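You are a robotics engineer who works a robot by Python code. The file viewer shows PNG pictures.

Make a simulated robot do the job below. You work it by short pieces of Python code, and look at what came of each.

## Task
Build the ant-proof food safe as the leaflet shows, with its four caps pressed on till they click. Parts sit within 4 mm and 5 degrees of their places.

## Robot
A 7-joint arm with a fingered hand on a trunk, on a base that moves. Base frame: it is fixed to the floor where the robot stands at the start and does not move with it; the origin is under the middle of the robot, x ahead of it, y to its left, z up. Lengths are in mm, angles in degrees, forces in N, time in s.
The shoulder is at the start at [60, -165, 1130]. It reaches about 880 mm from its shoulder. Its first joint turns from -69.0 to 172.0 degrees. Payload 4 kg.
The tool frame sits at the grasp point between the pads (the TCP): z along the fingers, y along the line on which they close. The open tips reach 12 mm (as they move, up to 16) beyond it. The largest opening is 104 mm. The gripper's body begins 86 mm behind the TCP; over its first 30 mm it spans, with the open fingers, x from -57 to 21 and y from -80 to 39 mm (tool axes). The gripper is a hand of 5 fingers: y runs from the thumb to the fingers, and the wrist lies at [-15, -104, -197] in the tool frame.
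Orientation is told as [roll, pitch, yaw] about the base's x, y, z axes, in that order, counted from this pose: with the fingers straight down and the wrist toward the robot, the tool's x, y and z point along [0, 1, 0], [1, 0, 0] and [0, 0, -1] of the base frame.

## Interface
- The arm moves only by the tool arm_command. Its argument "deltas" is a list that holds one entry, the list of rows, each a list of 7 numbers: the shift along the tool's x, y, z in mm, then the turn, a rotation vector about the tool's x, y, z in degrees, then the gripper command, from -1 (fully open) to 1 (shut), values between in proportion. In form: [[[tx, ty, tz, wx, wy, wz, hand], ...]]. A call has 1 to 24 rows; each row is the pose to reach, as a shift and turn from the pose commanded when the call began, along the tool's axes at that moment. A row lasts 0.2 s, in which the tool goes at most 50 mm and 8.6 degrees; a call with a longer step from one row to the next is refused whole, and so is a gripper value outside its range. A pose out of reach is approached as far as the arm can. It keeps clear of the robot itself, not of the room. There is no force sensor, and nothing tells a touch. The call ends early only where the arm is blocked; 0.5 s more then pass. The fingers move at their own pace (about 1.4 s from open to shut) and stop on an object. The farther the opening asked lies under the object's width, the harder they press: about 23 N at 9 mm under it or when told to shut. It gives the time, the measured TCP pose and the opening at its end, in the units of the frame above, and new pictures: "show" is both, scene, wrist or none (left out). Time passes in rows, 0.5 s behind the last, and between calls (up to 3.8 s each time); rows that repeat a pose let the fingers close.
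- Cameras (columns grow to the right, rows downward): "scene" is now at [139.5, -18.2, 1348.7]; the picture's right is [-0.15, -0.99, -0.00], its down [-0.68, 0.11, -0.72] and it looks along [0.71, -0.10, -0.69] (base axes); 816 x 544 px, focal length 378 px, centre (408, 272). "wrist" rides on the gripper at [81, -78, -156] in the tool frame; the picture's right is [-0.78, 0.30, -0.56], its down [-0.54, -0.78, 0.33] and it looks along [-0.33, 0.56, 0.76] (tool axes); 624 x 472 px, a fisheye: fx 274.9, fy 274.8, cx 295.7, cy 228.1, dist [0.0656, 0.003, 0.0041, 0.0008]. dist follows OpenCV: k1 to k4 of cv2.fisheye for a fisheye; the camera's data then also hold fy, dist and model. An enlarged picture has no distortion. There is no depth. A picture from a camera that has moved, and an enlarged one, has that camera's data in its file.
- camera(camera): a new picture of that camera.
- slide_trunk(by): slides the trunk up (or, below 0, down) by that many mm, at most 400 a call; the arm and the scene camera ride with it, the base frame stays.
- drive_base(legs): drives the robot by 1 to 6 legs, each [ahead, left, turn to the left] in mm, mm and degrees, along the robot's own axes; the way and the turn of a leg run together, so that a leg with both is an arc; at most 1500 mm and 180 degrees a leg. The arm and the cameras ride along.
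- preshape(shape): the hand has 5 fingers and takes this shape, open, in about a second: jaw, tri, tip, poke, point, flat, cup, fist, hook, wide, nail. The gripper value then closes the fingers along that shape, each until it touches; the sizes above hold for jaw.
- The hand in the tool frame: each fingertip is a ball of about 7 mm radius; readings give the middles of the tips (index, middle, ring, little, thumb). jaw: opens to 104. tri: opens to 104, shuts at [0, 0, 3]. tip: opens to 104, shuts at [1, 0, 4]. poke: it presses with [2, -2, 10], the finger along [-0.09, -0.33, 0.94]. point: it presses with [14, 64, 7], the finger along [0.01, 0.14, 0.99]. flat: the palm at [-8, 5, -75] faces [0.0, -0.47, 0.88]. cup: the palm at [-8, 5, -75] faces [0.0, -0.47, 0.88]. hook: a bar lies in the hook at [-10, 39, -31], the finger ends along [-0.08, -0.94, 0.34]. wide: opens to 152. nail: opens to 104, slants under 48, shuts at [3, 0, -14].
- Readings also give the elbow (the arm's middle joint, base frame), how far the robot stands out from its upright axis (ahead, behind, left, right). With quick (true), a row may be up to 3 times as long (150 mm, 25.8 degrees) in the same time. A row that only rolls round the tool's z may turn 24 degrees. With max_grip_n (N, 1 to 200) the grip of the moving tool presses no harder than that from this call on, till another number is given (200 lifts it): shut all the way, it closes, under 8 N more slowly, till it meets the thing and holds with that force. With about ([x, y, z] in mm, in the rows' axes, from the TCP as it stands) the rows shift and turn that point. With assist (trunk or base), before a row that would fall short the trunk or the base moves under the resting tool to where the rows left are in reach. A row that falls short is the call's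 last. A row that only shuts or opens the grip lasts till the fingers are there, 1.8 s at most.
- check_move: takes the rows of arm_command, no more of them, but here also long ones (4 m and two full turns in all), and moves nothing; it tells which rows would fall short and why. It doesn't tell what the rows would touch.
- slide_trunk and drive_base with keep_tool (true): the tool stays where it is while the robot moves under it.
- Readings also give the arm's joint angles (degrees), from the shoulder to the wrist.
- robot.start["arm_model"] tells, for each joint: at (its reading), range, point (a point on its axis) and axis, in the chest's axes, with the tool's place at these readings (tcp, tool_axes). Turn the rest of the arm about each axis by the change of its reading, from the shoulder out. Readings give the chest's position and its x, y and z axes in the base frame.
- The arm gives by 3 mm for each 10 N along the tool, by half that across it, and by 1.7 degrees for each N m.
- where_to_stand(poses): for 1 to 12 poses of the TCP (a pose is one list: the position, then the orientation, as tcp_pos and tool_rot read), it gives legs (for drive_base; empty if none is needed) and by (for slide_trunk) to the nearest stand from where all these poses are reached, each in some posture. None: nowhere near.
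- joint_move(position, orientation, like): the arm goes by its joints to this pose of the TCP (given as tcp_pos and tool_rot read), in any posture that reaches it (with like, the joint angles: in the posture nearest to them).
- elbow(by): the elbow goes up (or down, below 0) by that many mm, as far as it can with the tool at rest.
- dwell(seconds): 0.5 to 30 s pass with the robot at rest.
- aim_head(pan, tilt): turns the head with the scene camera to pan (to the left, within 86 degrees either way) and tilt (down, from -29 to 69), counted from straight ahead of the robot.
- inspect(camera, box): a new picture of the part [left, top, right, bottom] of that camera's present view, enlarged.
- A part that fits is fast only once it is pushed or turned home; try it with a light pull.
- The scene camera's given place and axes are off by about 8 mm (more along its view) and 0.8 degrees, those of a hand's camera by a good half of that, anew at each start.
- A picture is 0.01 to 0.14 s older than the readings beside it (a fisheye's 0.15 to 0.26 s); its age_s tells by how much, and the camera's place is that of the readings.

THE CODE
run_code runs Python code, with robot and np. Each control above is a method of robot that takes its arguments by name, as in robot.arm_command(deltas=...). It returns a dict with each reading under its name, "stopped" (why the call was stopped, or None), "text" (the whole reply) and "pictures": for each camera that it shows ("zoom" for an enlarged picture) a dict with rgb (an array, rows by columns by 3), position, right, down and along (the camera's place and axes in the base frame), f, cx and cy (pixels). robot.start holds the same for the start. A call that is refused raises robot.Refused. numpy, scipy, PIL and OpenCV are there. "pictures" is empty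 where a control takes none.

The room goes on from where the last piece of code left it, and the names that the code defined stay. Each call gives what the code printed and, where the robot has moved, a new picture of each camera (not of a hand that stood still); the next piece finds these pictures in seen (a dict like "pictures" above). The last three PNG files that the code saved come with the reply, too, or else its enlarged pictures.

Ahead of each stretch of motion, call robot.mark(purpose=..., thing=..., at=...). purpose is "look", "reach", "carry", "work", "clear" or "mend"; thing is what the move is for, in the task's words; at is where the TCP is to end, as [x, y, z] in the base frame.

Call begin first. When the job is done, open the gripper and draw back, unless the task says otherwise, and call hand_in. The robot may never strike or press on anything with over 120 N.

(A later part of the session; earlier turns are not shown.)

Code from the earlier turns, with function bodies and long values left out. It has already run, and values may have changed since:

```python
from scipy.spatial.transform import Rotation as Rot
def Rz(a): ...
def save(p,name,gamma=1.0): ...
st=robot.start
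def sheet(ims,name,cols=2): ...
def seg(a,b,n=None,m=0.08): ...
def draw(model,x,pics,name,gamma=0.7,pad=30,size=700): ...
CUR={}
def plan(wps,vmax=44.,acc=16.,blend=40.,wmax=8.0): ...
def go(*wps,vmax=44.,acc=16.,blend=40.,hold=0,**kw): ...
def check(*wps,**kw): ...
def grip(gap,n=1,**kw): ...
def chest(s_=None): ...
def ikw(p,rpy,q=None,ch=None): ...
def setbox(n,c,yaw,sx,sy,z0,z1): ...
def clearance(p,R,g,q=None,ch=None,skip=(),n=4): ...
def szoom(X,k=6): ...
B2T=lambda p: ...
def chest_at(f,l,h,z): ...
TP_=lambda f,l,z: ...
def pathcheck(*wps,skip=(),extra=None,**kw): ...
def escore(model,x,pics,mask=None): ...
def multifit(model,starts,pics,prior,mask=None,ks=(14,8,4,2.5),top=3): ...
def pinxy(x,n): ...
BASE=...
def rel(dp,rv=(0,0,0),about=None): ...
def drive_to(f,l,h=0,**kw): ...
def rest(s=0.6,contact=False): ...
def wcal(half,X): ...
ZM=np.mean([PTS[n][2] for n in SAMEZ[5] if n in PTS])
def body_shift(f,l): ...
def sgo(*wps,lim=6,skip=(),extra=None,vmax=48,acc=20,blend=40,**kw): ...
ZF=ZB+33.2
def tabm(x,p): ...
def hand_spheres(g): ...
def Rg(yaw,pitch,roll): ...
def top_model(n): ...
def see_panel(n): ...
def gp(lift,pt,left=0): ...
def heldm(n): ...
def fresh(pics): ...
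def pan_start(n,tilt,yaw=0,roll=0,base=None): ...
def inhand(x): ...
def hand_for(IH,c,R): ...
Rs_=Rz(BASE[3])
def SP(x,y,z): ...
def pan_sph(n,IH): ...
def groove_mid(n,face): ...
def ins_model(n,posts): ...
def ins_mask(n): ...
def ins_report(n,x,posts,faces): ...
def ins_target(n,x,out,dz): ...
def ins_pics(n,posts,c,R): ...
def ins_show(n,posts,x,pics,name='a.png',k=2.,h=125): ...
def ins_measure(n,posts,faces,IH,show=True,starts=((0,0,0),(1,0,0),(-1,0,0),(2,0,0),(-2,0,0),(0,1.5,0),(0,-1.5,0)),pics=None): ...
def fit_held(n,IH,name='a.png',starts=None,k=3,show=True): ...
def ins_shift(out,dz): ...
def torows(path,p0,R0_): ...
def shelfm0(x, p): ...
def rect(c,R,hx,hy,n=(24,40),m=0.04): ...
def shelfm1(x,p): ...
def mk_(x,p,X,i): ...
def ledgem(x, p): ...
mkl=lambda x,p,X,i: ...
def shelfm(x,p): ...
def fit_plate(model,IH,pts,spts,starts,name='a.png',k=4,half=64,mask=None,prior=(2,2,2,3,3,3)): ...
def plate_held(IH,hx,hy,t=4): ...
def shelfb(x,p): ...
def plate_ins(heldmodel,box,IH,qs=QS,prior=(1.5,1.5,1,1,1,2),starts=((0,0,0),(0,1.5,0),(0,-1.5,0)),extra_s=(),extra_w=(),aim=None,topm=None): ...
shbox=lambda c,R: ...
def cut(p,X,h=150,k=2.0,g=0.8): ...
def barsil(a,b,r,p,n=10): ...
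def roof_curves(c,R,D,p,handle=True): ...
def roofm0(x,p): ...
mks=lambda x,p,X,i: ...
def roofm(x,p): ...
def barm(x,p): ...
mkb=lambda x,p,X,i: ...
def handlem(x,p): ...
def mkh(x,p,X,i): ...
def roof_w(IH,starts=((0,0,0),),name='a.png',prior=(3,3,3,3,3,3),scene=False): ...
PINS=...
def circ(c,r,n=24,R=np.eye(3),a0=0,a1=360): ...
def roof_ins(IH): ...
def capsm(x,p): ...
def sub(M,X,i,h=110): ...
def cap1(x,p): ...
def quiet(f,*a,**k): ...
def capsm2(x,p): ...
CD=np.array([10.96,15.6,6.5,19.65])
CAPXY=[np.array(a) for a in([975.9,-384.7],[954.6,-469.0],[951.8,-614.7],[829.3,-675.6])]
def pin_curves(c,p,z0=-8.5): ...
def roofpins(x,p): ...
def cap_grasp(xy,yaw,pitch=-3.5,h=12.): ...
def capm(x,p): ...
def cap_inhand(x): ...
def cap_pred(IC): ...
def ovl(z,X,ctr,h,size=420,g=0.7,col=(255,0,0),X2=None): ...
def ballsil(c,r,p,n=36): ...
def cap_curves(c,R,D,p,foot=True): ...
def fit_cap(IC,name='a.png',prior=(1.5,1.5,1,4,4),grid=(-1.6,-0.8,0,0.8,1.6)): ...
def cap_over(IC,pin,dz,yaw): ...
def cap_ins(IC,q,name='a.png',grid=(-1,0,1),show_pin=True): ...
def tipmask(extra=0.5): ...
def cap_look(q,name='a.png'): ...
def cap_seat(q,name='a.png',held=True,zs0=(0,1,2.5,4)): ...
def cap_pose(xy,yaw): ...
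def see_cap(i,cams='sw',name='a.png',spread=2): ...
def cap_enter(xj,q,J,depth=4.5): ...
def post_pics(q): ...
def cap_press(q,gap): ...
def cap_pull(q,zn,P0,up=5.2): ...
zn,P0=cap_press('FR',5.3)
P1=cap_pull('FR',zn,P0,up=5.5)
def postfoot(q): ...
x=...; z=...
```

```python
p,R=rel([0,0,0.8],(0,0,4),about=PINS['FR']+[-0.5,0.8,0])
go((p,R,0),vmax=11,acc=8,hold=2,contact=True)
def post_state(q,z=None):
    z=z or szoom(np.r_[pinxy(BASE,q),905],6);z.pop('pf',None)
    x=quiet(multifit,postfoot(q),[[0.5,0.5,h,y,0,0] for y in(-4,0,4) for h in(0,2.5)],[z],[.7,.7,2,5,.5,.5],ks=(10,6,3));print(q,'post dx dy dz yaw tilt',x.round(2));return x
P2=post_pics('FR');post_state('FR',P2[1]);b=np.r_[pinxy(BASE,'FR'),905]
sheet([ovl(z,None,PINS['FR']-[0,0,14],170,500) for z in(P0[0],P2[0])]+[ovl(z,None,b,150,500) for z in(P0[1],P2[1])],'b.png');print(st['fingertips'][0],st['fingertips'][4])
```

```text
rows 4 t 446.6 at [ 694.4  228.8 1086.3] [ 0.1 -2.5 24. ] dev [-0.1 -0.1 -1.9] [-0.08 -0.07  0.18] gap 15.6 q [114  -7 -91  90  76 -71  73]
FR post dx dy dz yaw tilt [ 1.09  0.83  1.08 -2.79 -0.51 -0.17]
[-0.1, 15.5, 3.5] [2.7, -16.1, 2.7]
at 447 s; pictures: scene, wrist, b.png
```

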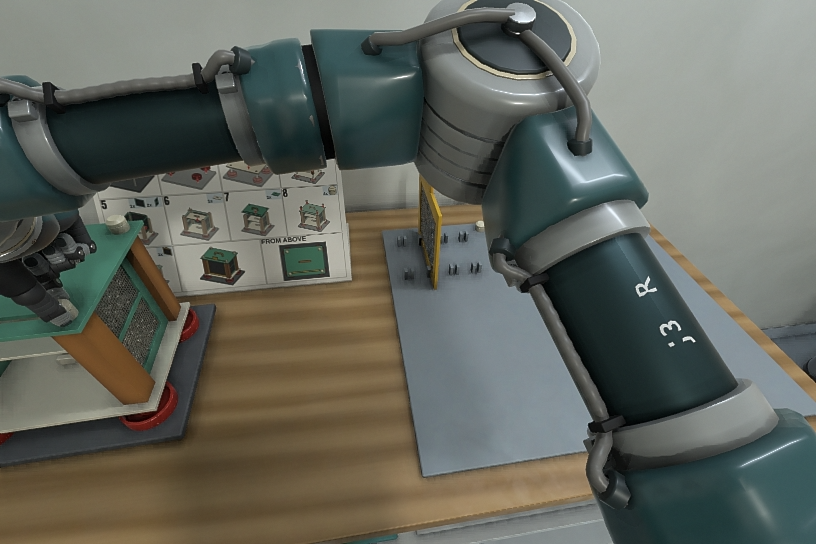

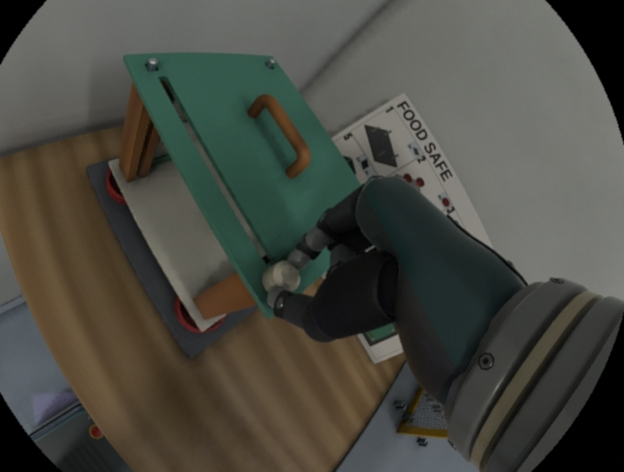

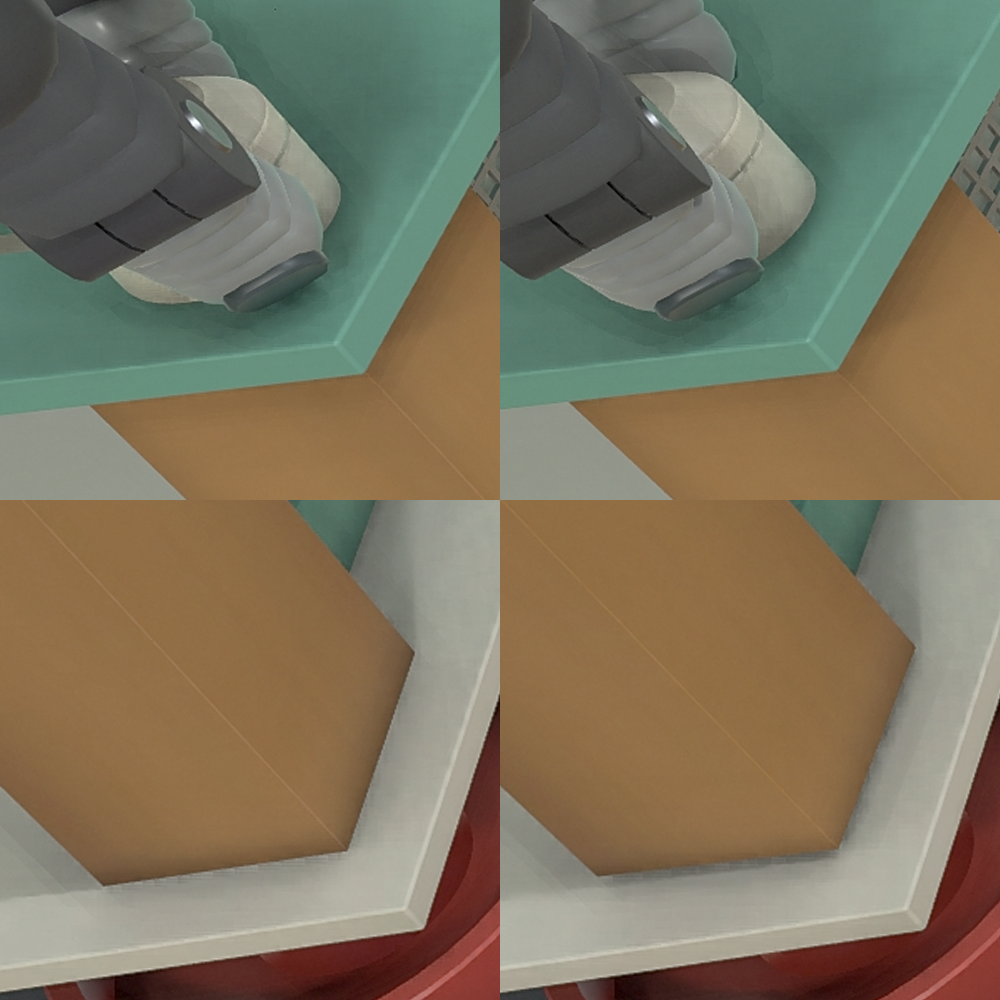

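```python
p0=CUR['p'].copy()
go((p0+[0,-1.2,-4.6],None,0),vmax=2.5,acc=3,hold=2,contact=True)
P3=post_pics('FR');post_state('FR',P3[1]);print(st['fingertips'][0],st['fingertips'][4])
sheet([ovl(z,None,PINS['FR']-[0,0,14],170,500) for z in(P0[0],P3[0])]+[ovl(z,None,b,150,500) for z in(P0[1],P3[1])],'b.png')
```

```text
rows 5 t 447.7 at [ 694.4  227.6 1081.7] [ 0.1 -2.5 24. ] dev [0.5 0.6 0.2] [ 0.07 -0.03  0.15] gap 15.5 q [114  -7 -91  90  76 -71  73]
FR post dx dy dz yaw tilt [ 0.9   0.92 -0.29 -0.11 -0.14  0.15]
[-0.1, 15.5, 3.5] [1.9, -16.0, 3.0]
at 448 s; pictures: scene, wrist, b.png
```

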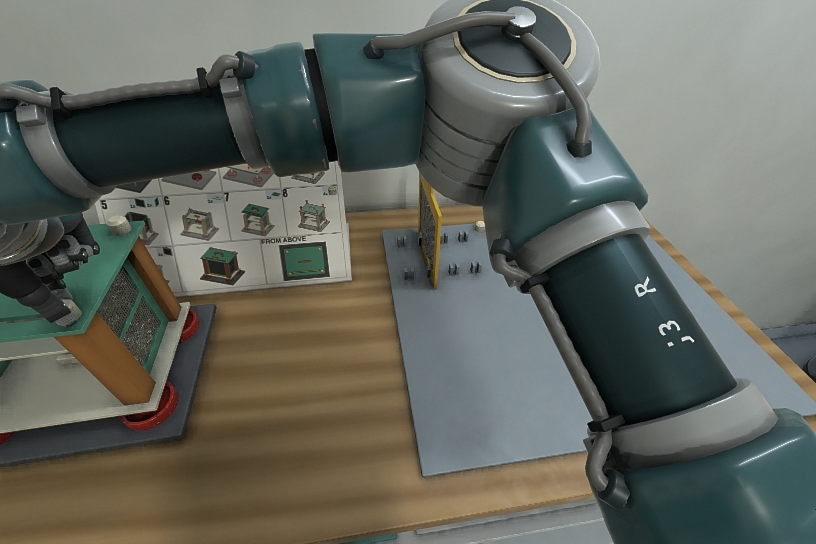

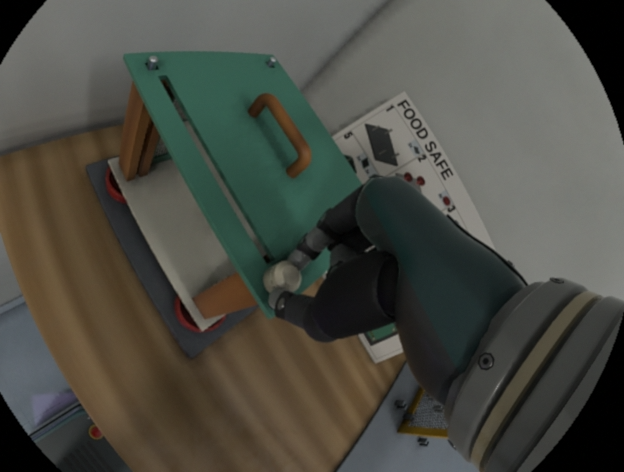

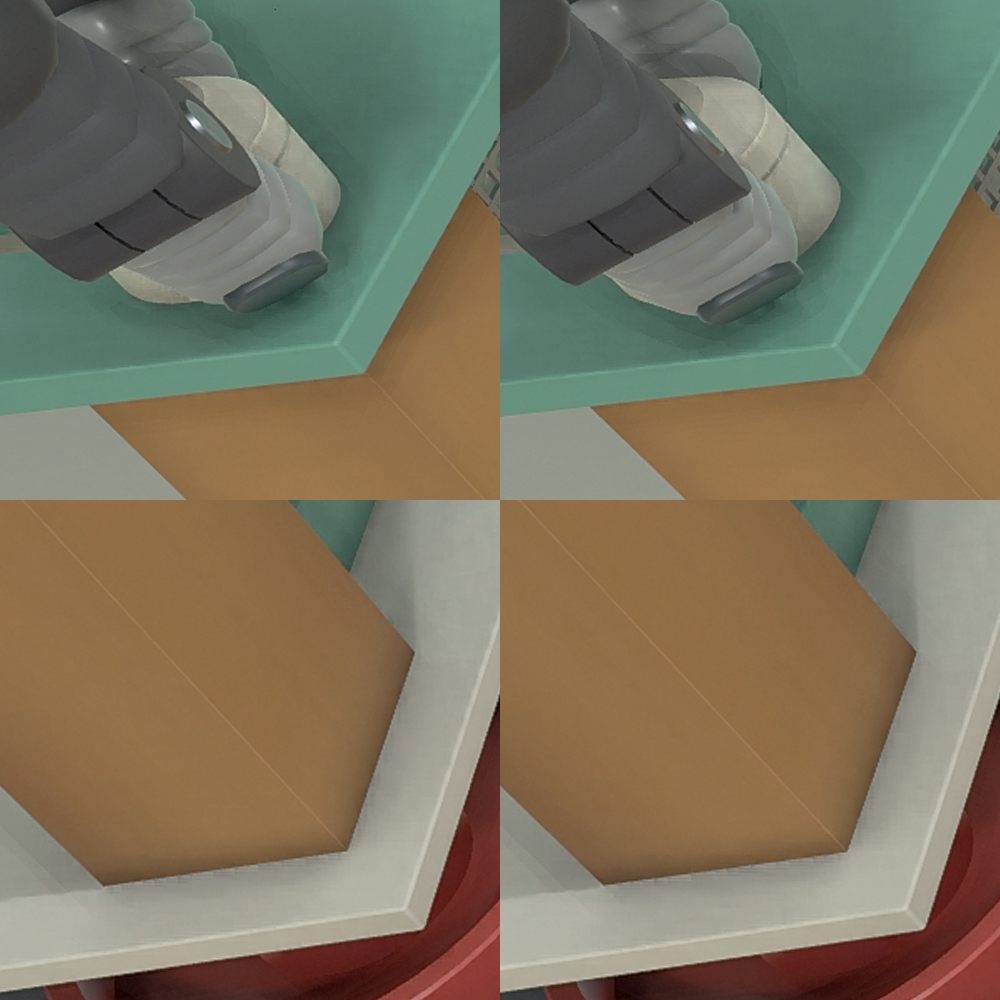

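```python
robot.mark(purpose='clear',thing='cap',at=(CUR['p']+[0,0,30]).round(0).tolist())
grip(34,contact=True,max_grip_n=14)
post_state('FR');setbox('ScapFR',PINS['FR'],0,22,22,1066,1087)
G,RG=cap_pose(CAPXY[0],-8);p0=CUR['p'].copy()
wps=[(p0+[0,0,30],None,34,16),(p0+[20,-60,46],Rg(17,-3.5,0),34),(TP_(880,-130,1110),Rg(0,-3.5,0),34),(G+[-25,-22,130],RG,34),(G+[0,0,27],RG,34,24)]
pathcheck(*wps,skip=('ScapFR','SpinFR','Sroof','SpostFR','Sright'),blend=45,vmax=48,acc=18);check(*wps[:-1],(G,RG,34),blend=45,vmax=48,acc=18)
q=st['joint angles'];o,C=chest()
for (p,R,g) in plan(wps+[(G,RG,34)],48,18,45)[9::2]:
    q,e,er,el=ikw(p,R,q=q);print(B2T(p).round(),round(p[2]),q.round(),round(e,1),round((o+C@el)[2]),clearance(p,R,34,q=q,n=2))
```

```text
rows 1 t 449.3 at [ 694.4  227.6 1081.7] [ 0.1 -2.5 24. ] dev [ 1.  -0.3 -0.6] [ 0.02 -0.05  0.16] gap 32.3 q [114  -7 -91  90  76 -71  73]
FR post dx dy dz yaw tilt [ 0.73  0.75 -0.03 -0.07 -0.08  0.2 ]
[(34.5, 'tab', 'h[84, -84, -164]', 23), (42.0, 'door', 'h[84, -84, -164]', 23), (54.0, 'Shandle', 'h[-9, 45, -20]', 0), (68.9, 'wallB', 'h[-9, 50, -34]', 23)]
24 rows: every row is in reach
fingertips at the last pose, as now bent (base frame): [[1002.0, -389.0, 899.0], [969.0, -394.0, 949.0], [963.0, -409.0, 958.0], [960.0, -421.0, 964.0], [953.0, -382.0, 897.0]]
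22 rows: every row is in reach
fingertips at the last pose, as now bent (base frame): [[1002.0, -389.0, 872.0], [969.0, -394.0, 922.0], [964.0, -409.0, 931.0], [961.0, -421.0, 937.0], [953.0, -382.0, 870.0]]
[812.   6.] 1116 [107.  35. -87.  99.  74. -76.  55.] 0.0 1247 [(143.0, 'door', 'h[-9, 23, 4]'), (147.6, 'tab', 'h[-40, 17, -38]')]
[854. -77.] 1112 [103.  42. -84.  93.  73. -75.  45.] 0.0 1222 [(69.5, 'tab', 'h[-9, 23, 4]'), (81.8, 'door', 'h[0, -24, 3]')]
[ 898. -155.] 1093 [ 98.  45. -80.  84.  71. -72.  35.] 0.0 1195 [(37.5, 'tab', 'h[9, 23, 4]'), (58.2, 'door', 'h[9, 23, 4]')]
[ 945. -223.] 1050 [ 89.  44. -73.  70.  68. -68.  25.] 0.0 1160 [(81.6, 'tab', 'h[9, 23, 4]'), (82.1, 'door', 'h[9, 23, 4]')]
[ 985. -276.] 1009 [ 83.  39. -66.  54.  64. -63.  14.] 0.0 1134 [(99.6, 'wallB', 'h[-9, 50, -34]'), (113.6, 'tab', 'h[84, -84, -164]')]
[1000. -283.] 972 [ 79.  35. -61.  47.  61. -60.  10.] 0.0 1114 [(84.2, 'wallB', 'h[-9, 50, -34]'), (85.6, 'tab', 'h[84, -84, -164]')]
[1010. -273.] 928 [ 75.  31. -57.  42.  58. -56.   8.] 0.0 1092 [(49.3, 'tab', 'h[84, -84, -164]'), (62.4, 'door', 'h[84, -84, -164]')]
[1015. -266.] 885 [ 72.  28. -54.  37.  55. -52.   6.] 0.0 1072 [(33.4, 'tab', 'h[84, -84, -164]'), (35.1, 'door', 'h[84, -84, -164]')]
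at 449 s; pictures: scene, wrist, 1117_zoom.png
```

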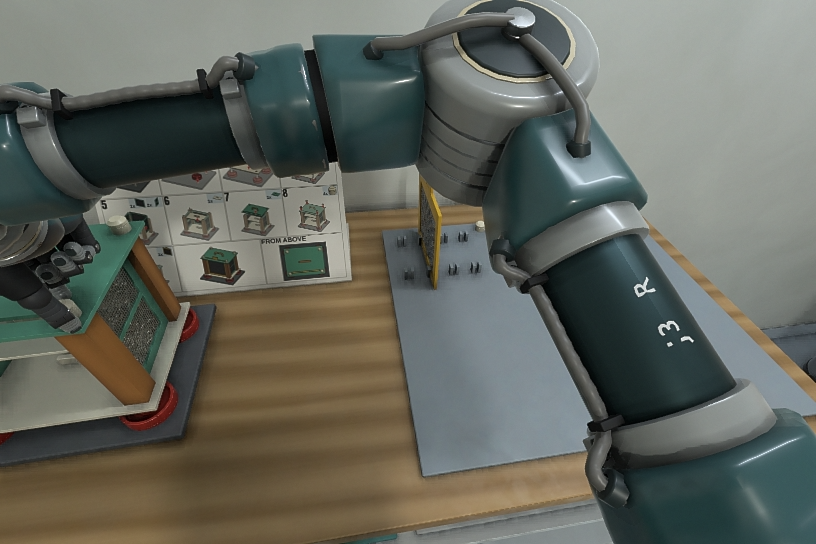

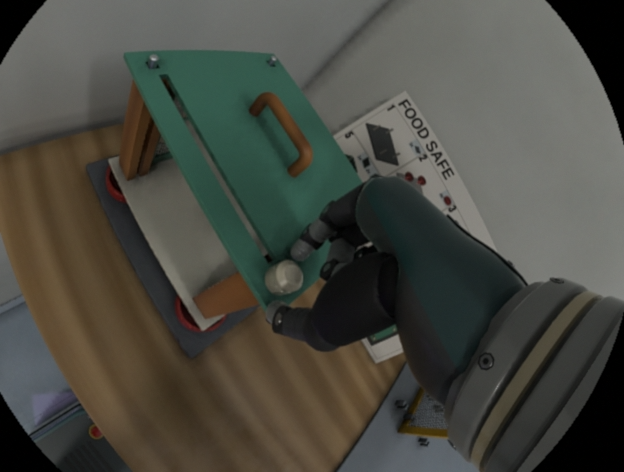

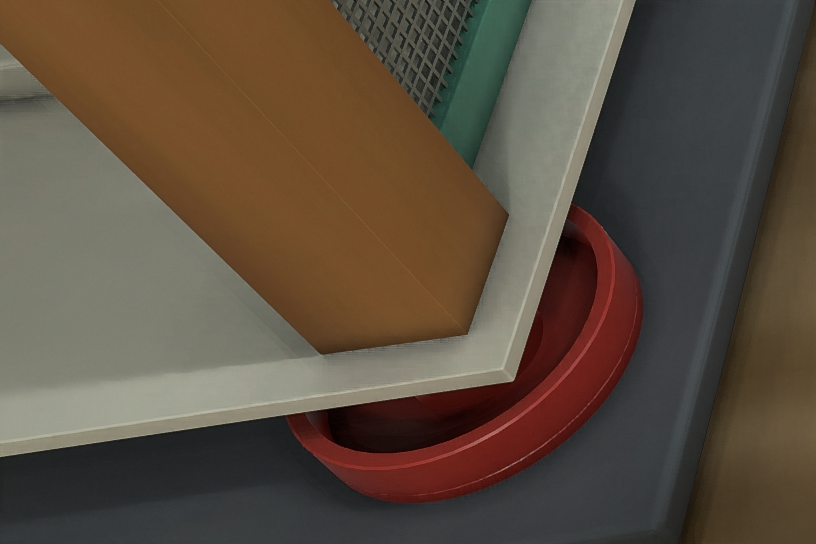

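```python
robot.mark(purpose='reach',thing='cap',at=G.round(0).tolist())
go(*wps,blend=45,vmax=48,acc=18)
rest(0.5)
xs,xw=see_cap(0,spread=3)
```

```text
rows 24 t 455.2 at [ 977.2 -385.2  900.9] [ 0.3 -3.8 -8.1] dev [ 1.2  1.4 -1.5] [ 0.26 -0.29 -0.07] gap 32.3 q [ 86  32 -95  41  84 -43  15]
0 s [ 974.46 -384.04] [-0.67  0.82] 3.96
0 w [ 974.63 -383.96] [-0.5  0.9] 3.25
at 456 s; pictures: scene, wrist, a.png
```

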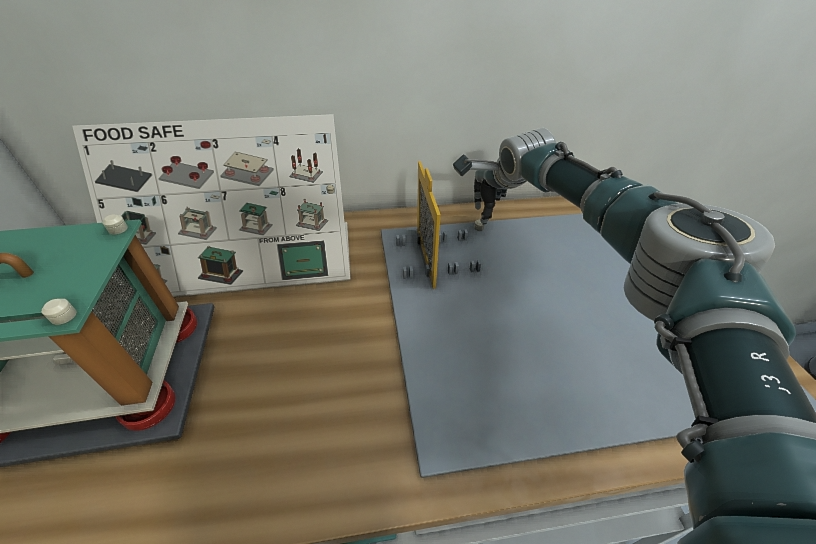

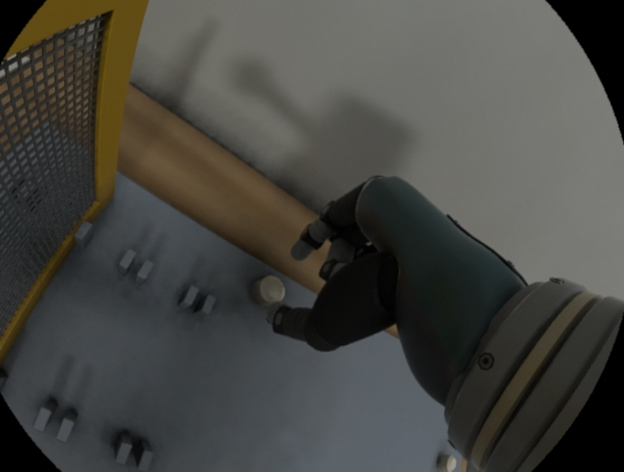

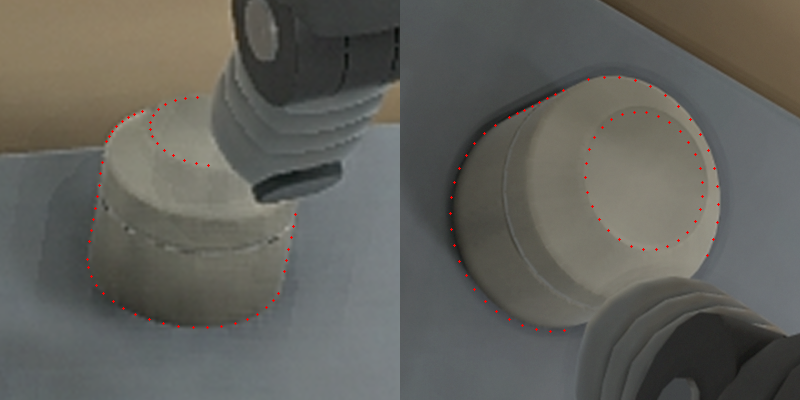

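```python
def cap3(xy):
    z=wcal(26,np.r_[xy,ZM+10]);m3=lambda x,p:cap_curves(np.array(x),np.eye(3),CD,p);mk=tipmask(1)
    x=quiet(multifit,m3,[[xy[0]+a,xy[1]+b,ZM+0.4] for a in(-.7,0,.7) for b in(-.7,0,.7)],[z],[2,2,.5],mk,ks=(8,5,3));print('cap',x.round(2),round(float(escore(m3,x,[z],mk)),2));return x
x3=cap3(xw)
CAPT=np.array([1.0,-1.8,15.0])
RG=Rg(-8,-3.5,0);G=x3-RG@CAPT;print(G-CUR['p'])
go((G,RG,31),vmax=11,acc=7,hold=1)
grip(0,max_grip_n=14,contact=True);print(st['fingertips'])
xc,IC=fit_cap((CAPT,RG.T@[0,0,1]),prior=(1.5,1.5,.6,.5,.5))
```

```text
cap [ 975.11 -384.4   859.83] 3.49
[ -1.35   -0.068 -25.86 ]
rows 5 t 456.7 at [ 975.9 -386.   875. ] [-0.1 -3.6 -8. ] dev [ 0.1 -1.1  0.3] [-0.22 -0.14 -0.02] gap 30.0 q [ 84  31 -95  40  83 -41  15]
rows 1 t 458.0 at [ 975.9 -386.   875. ] [-0.1 -3.6 -8. ] dev [ 0.  -0.6  0.5] [-0.12 -0.07 -0.01] gap 15.5 q [ 84  31 -95  40  83 -41  15]
[[0.5, 13.3, 4.0], [-9.6, -3.3, -51.4], [-23.5, -7.5, -60.3], [-34.9, -8.2, -66.1], [-0.5, -17.0, 3.3]]
cap in tool [ 2.   -2.98 15.02] [-0.002  0.063 -0.998] world tilt [0. 0.] score 3.68
at 458 s; pictures: scene, wrist, a.png
```

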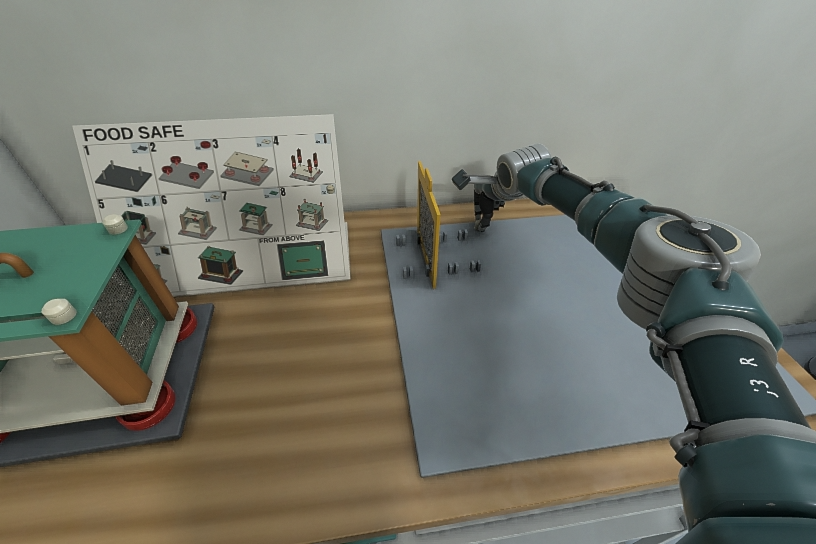

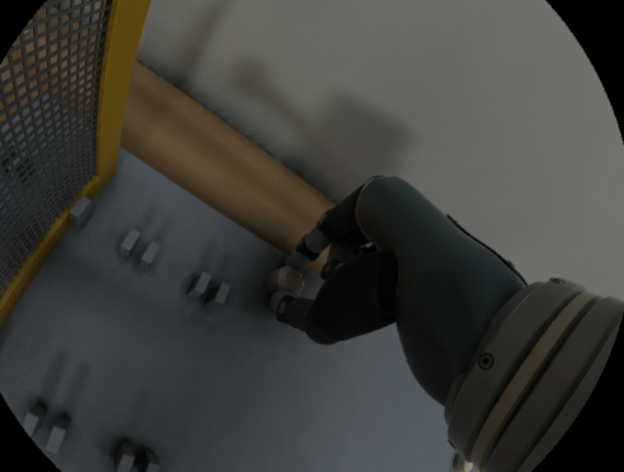

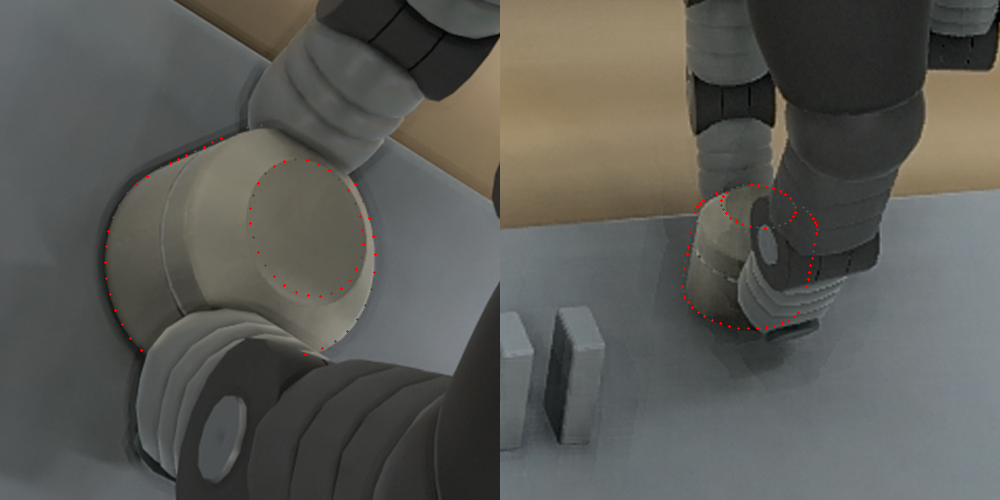

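```python
ICm=(IC[0]-[0.3,0,0],IC[1]);pH,RH=cap_over(ICm,PINS['BL'],32,20);STAND=(221,245);pre=pH+body_shift(*STAND);p0=CUR['p'].copy()
wps=[(p0+[-3,-3,35],None,0,20),(TP_(975,-270,1030),None,0),(TP_(890,-150,1125),Rg(-2,-3,0),0),(pre,RH,0)]
robot.mark(purpose='carry',thing='cap',at=(pH-[0,0,42]).round(0).tolist())
sgo(*wps,vmax=48,acc=17,blend=50,lim=15)
print(clearance(pH,RH,16,q=st['joint angles'],ch=chest_at(*STAND,0,st['chest position'][2])))
drive_to(*STAND)
p,R=cap_over(ICm,PINS['BL'],10,20);print((p-CUR['p']).round(1))
sgo((p+[0,0,8],R,0),(p,R,0),vmax=9,acc=5,blend=4,hold=4,lim=5)
xj,J=cap_ins(IC,'BL',grid=(-1.5,0,1.5))
```

```text
closest (27.2, 'ScapBR', 'h[9, 16, 4]', 19) | 21 rows every row is in reach
rows 21 t 462.7 at [ 837.9  207.3 1126. ] [ 0.  -3.6 20.3] dev [0.9 2.  1.9] [0.11 0.08 0.27] gap 15.5 q [111 -12 -91  58  81 -68  48]
[(35.1, 'SpinBL', 'h[0, -15, 3]'), (45.7, 'Sroof', 'h[0, -15, 3]'), (52.4, 'SpostBL', 'h[0, -15, 3]'), (54.4, 'Sleft', 'h[0, -15, 3]')]
t 465.0 base [222.  241.5] 0.5 tcp [ 864.   431.4 1125.3] [805.9 532.2] [ 0.03 -3.49 20.74] gap 15.4 None
[  1.3  -6.3 -23.1]
closest (14.5, 'SpinBL', 'h[0, -17, 3]', 4) | 5 rows every row is in reach
rows 9 t 467.5 at [ 865.3  424.1 1101.8] [ 0.  -3.5 20.1] dev [-0.1 -2.3 -0.8] [0.2  0.25 0.23] gap 15.4 q [109 -10 -92  62  79 -66  51]
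[1.36, 1.35, 1.35, 1.31, 1.31, 1.3, 1.29, 1.29, 1.24]
fit [ 865.58  425.32 1084.18    1.28   -2.33  862.84  425.79 1077.07   -0.08   -0.35    0.43    0.09   -2.17    0.49    2.3 ] sd [0.33 0.17 0.25 0.37 0.33 0.31 0.17 0.2  0.36 0.23 0.19 0.13 0.37 0.18 0.38] n [105, 68, 82] med 0.27 in 0.93
cap in tool (wrist) [ 2.28 -2.09 15.21] [-0.007  0.016 -1.   ] tilt [ 1.3 -2.3] | pin - cap [-2.74  0.48 -7.11] pin moved [ 0.   -0.2   0.07] wsh [-2.17  0.49  2.3 ]
at 467 s; pictures: scene, wrist, a.png
```

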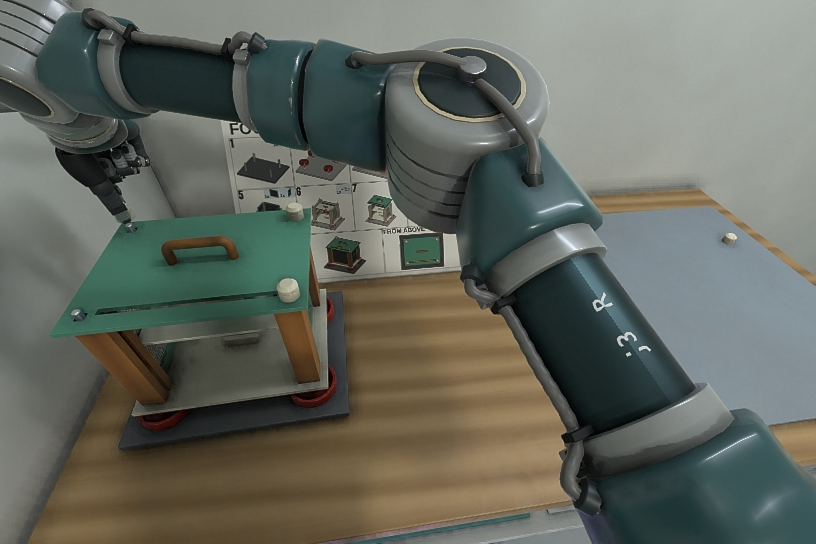

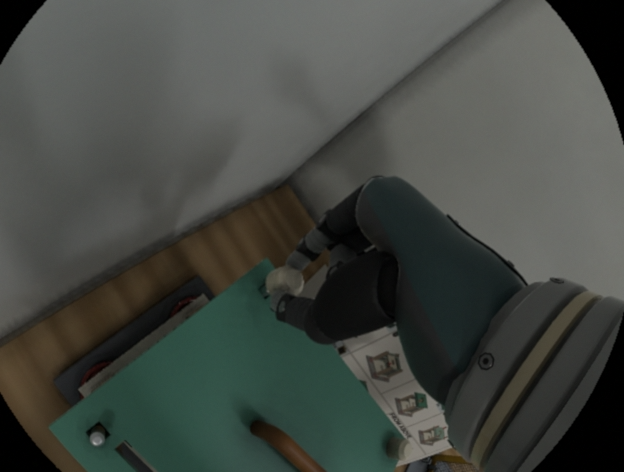

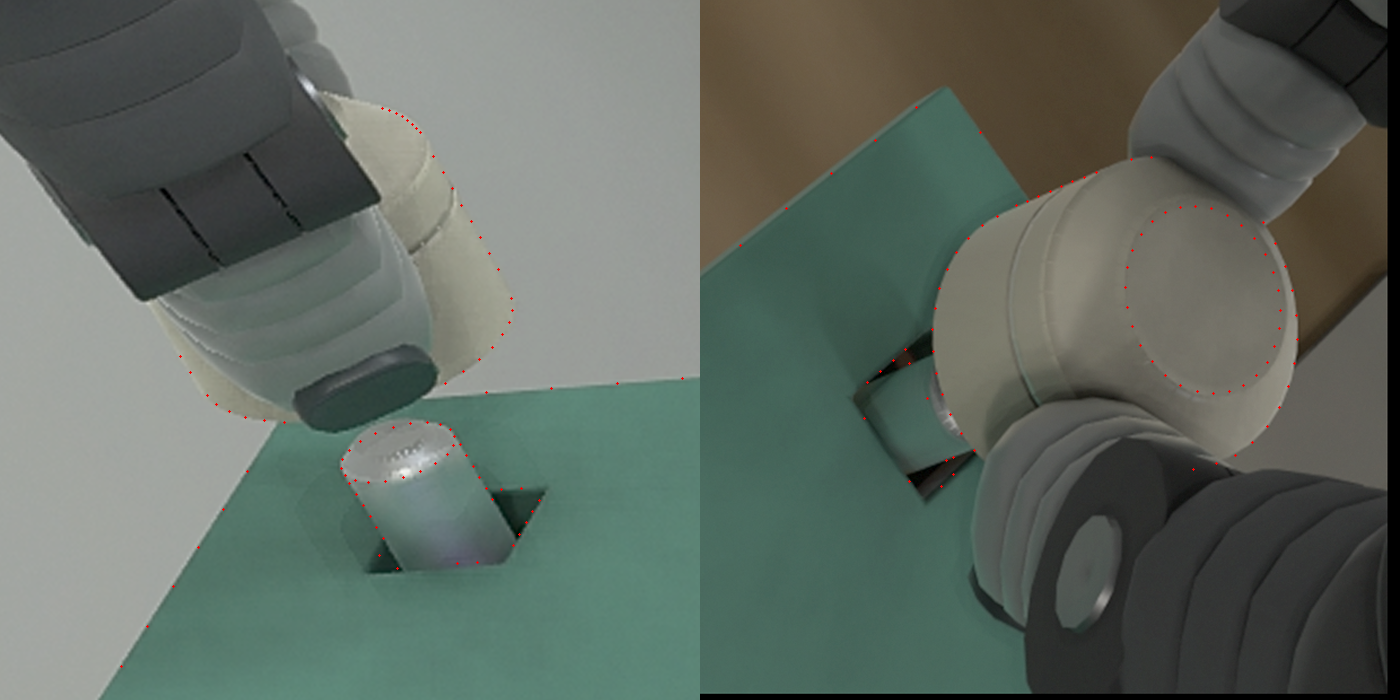

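```python
x=cap_enter(xj,'BL',J)
```

```text
rows 9 t 469.3 at [ 862.9  424.7 1090.2] [-0.2 -1.9 20.1] dev [1.  0.5 0.4] [-0.07 -0.12 -0.42] gap 15.6 q [108 -11 -92  61  79 -67  51]
[(1.35, 7.2), (1.35, 7.2), (1.35, 7.2), (1.35, 7.3), (1.35, 7.2), (1.34, 7.2)]
BL gap over roof 7.23 off pin [-0.11 -0.68] tilt [ 1.6 -1. ] roof [ 0.75  0.12 -0.03  0.13] wsh [-0.65  1.34  1.39] cap in tool [ 2.08 -1.79 15.1 ]
at 469 s; pictures: scene, wrist, a.png
```

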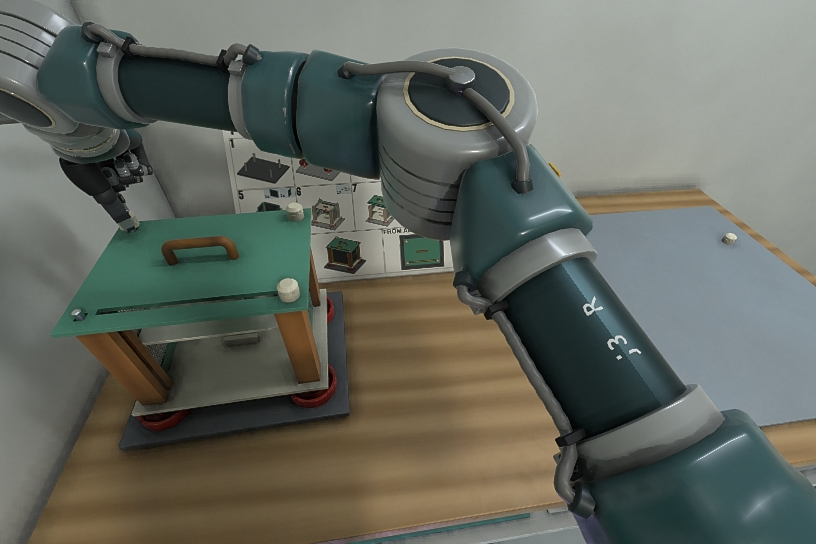

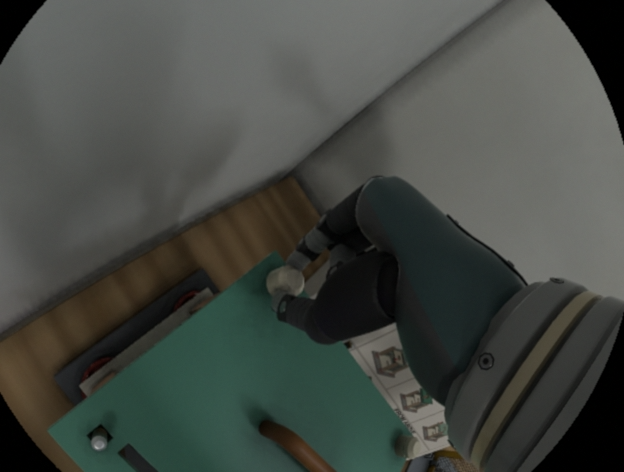

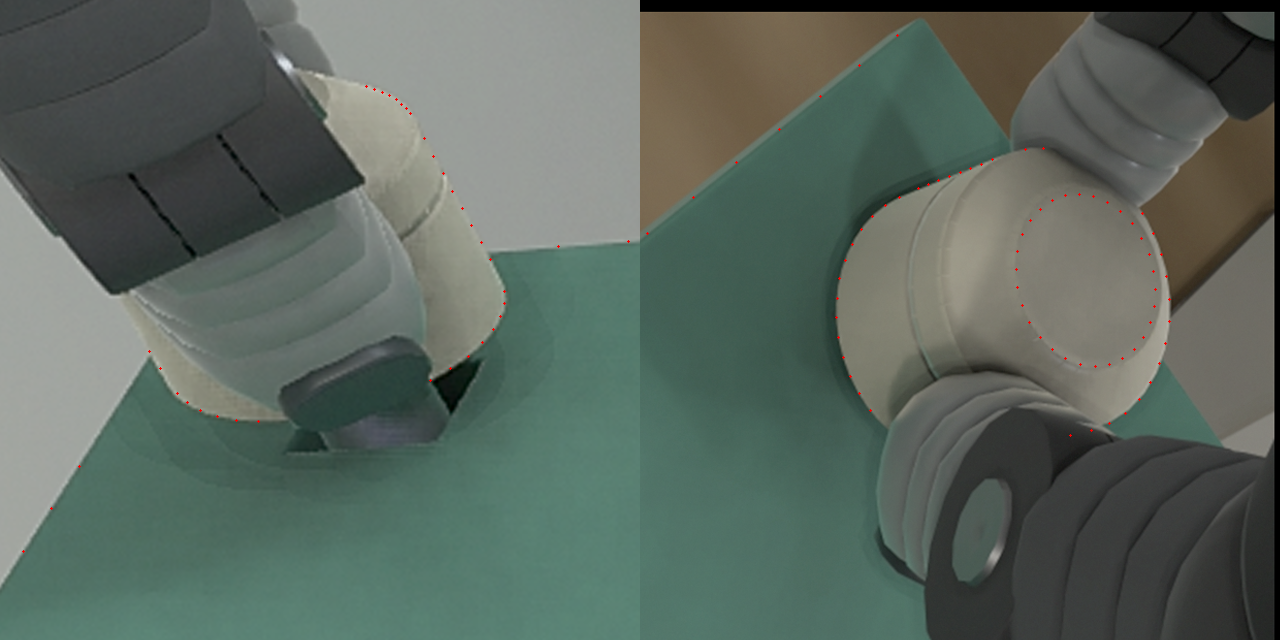

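```python
zn,P0=cap_press('BL',6.8)
x=cap_seat('BL')
```

```text
rows 8 t 471.0 at [ 862.9  424.7 1074.6] [-0.2 -1.9 20.1] dev [ 0.7 -1.2  6.4] [ 0.22 -0.55 -0.22] gap 14.0 q [107 -10 -93  62  78 -66  52]
press about 21 N [0.5, 13.3, 4.0] [0.4, -15.4, 2.1]
[(1.39, -0.3), (1.37, -0.3), (1.36, -0.2), (1.36, -0.2), (1.36, -0.0), (1.35, -0.2)]
BL gap over roof -0.36 off pin [ 0.26 -0.79] tilt [0.9 1.5] roof [ 0.95 -0.17  0.01  0.12] wsh [-0.49  0.19  0.39] cap in tool [ 2.1  -0.92 14.03]
at 471 s; pictures: scene, wrist, a.png
```

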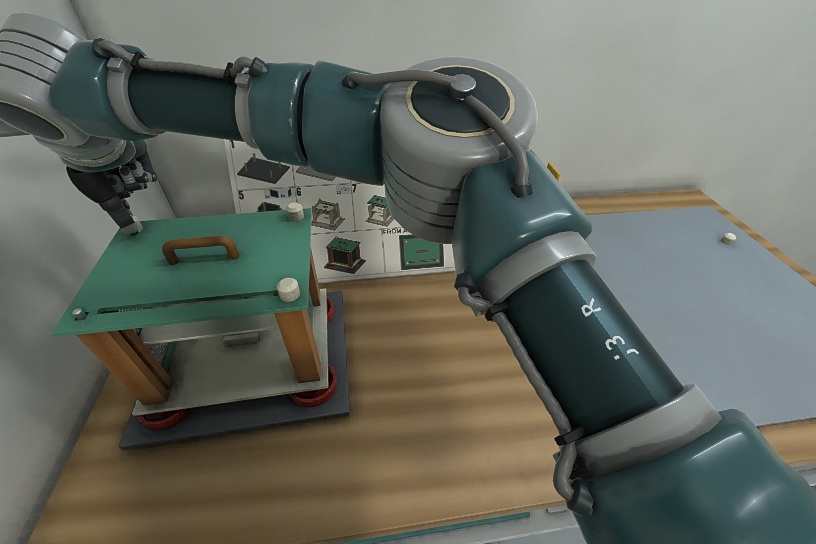

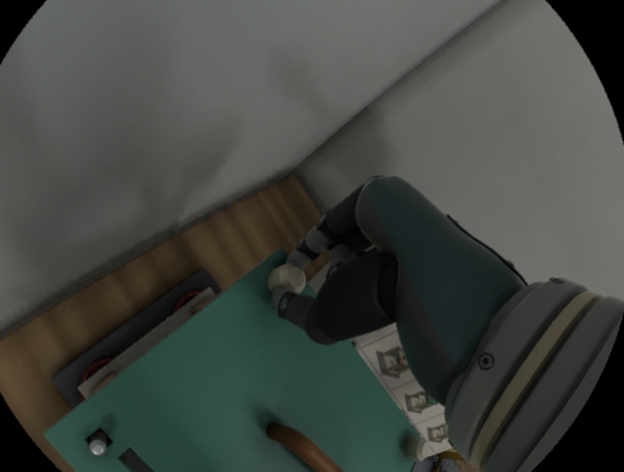

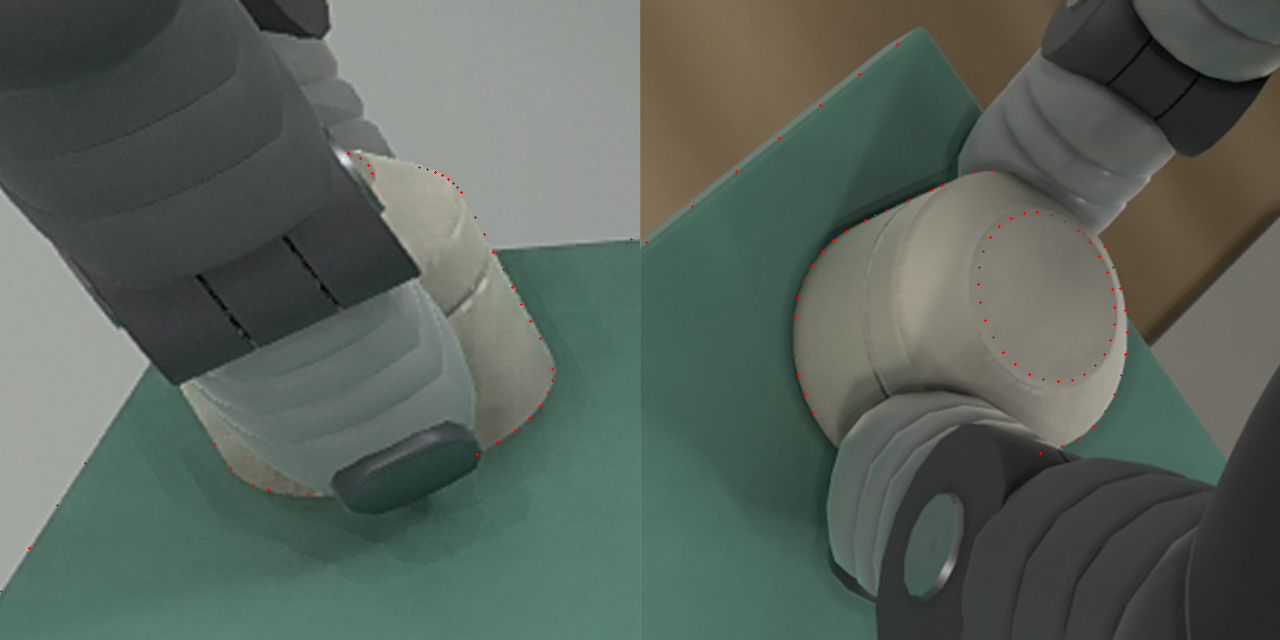

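```python
P1=cap_pull('BL',zn,P0,up=5.8);print(st['fingertips'][0],st['fingertips'][4],CUR['pm'],zn)
```

```text
rows 8 t 472.7 at [ 862.9  424.7 1086.7] [-0.2 -1.9 20.1] dev [ 1.7 -1.1 -1.4] [-0.09 -0.18 -0.43] gap 14.0 q [108 -11 -92  61  78 -67  51]
[0.5, 13.3, 4.0] [0.4, -17.0, 2.8] [ 864.662  423.666 1085.319] 1080.9069427219756
at 473 s; pictures: scene, wrist, b.png
```

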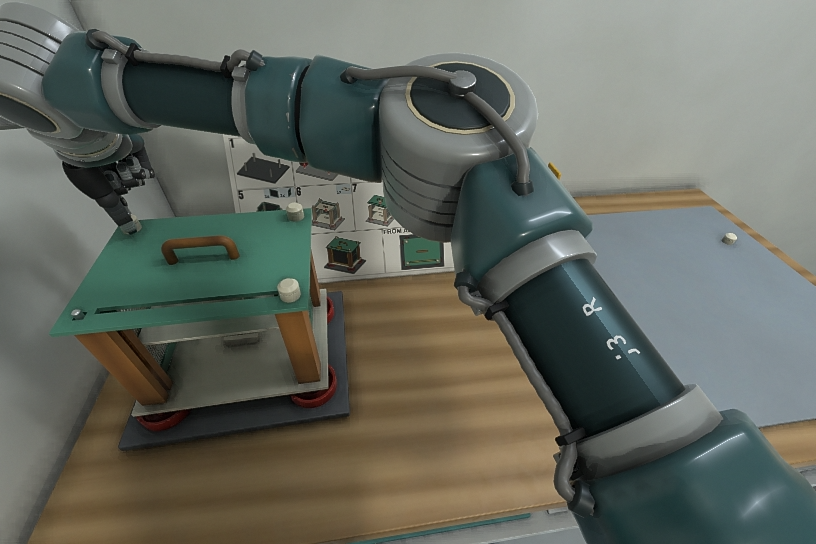

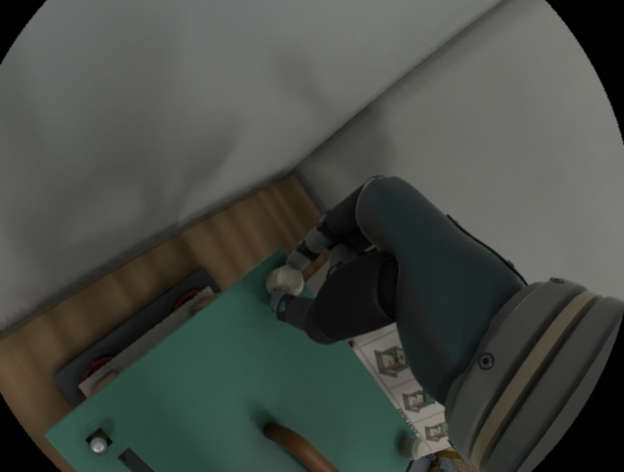

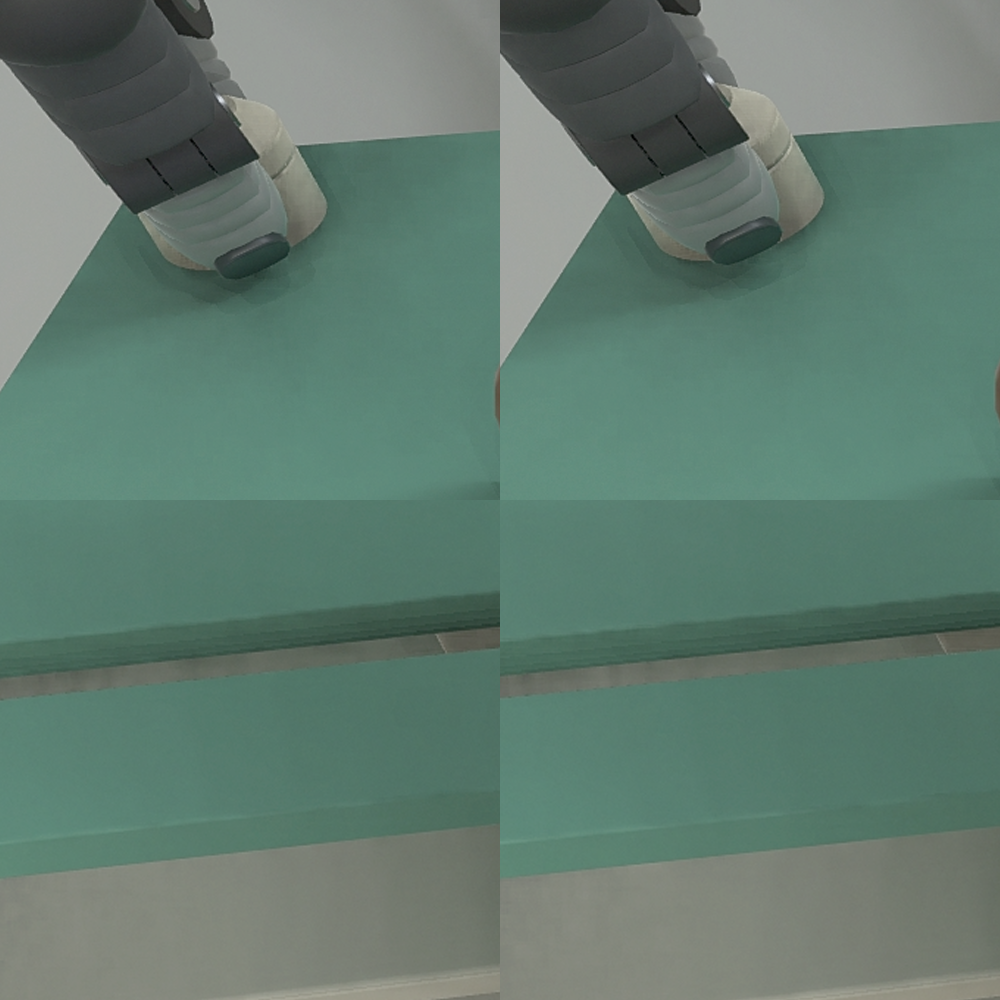

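```python
p0=CUR['p'].copy()
go((np.r_[p0[:2],zn+0.6],None,0),vmax=3,acc=3,hold=1,contact=True)
robot.mark(purpose='clear',thing='cap',at=(p0+[0,-40,40]).round(0).tolist())
grip(34,contact=True,max_grip_n=14)
setbox('ScapBL',PINS['BL'],0,22,22,1066,1087);P3=post_pics('BL')
p0=CUR['p'].copy()
sgo((p0+[0,0,30],None,34,16),(p0+[0,-70,50],Rg(12,-3.5,0),34),blend=16,vmax=30,acc=12,skip=('ScapBL','SpinBL','Sroof'))
zs=szoom(SP(0,0,1050),3);save(zs,'b.png')
STAND=(221,-20)
G,RG=cap_pose(CAPXY[3],-46)
q,e,er,el=ikw(G,RG,ch=chest_at(*STAND,0,st['chest position'][2]),q=[80,40,-90,50,70,-50,40]);print(q.round(),e)
robot.mark(purpose='reach',thing='cap',at=G.round(0).tolist())
drive_to(*STAND)
```

```text
rows 4 t 473.6 at [ 862.9  424.7 1081.5] [-0.2 -1.9 20.1] dev [1.9 0.2 1.2] [-0.01 -0.33 -0.36] gap 14.1 q [107 -11 -92  61  78 -67  51]
rows 1 t 475.1 at [ 862.9  424.7 1081.5] [-0.2 -1.9 20.1] dev [ 1.5 -0.5 -1. ] [-0.12 -0.16 -0.29] gap 36.0 q [107 -11 -92  62  78 -67  52]
closest (18.6, 'SpostBL', 'h[0, -24, 3]', 0) | 7 rows every row is in reach
rows 7 t 477.1 at [ 862.7  353.9 1131.7] [ 0.  -3.5 11.8] dev [-0.3 -1.3  0.2] [ 0.01 -0.04 -0.27] gap 36.0 q [113  -1 -92  71  79 -72  58]
[ 68.  52. -61.  45.  50. -54.  37.] 0.014108687988687967
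t 478.9 base [221.1 -19.4] 0.3 tcp [ 831.    93.1 1131.6] [813.8 192.4] [ 0.19 -3.61 11.75] gap 36.0 None
at 479 s; pictures: scene, wrist, b.png
```

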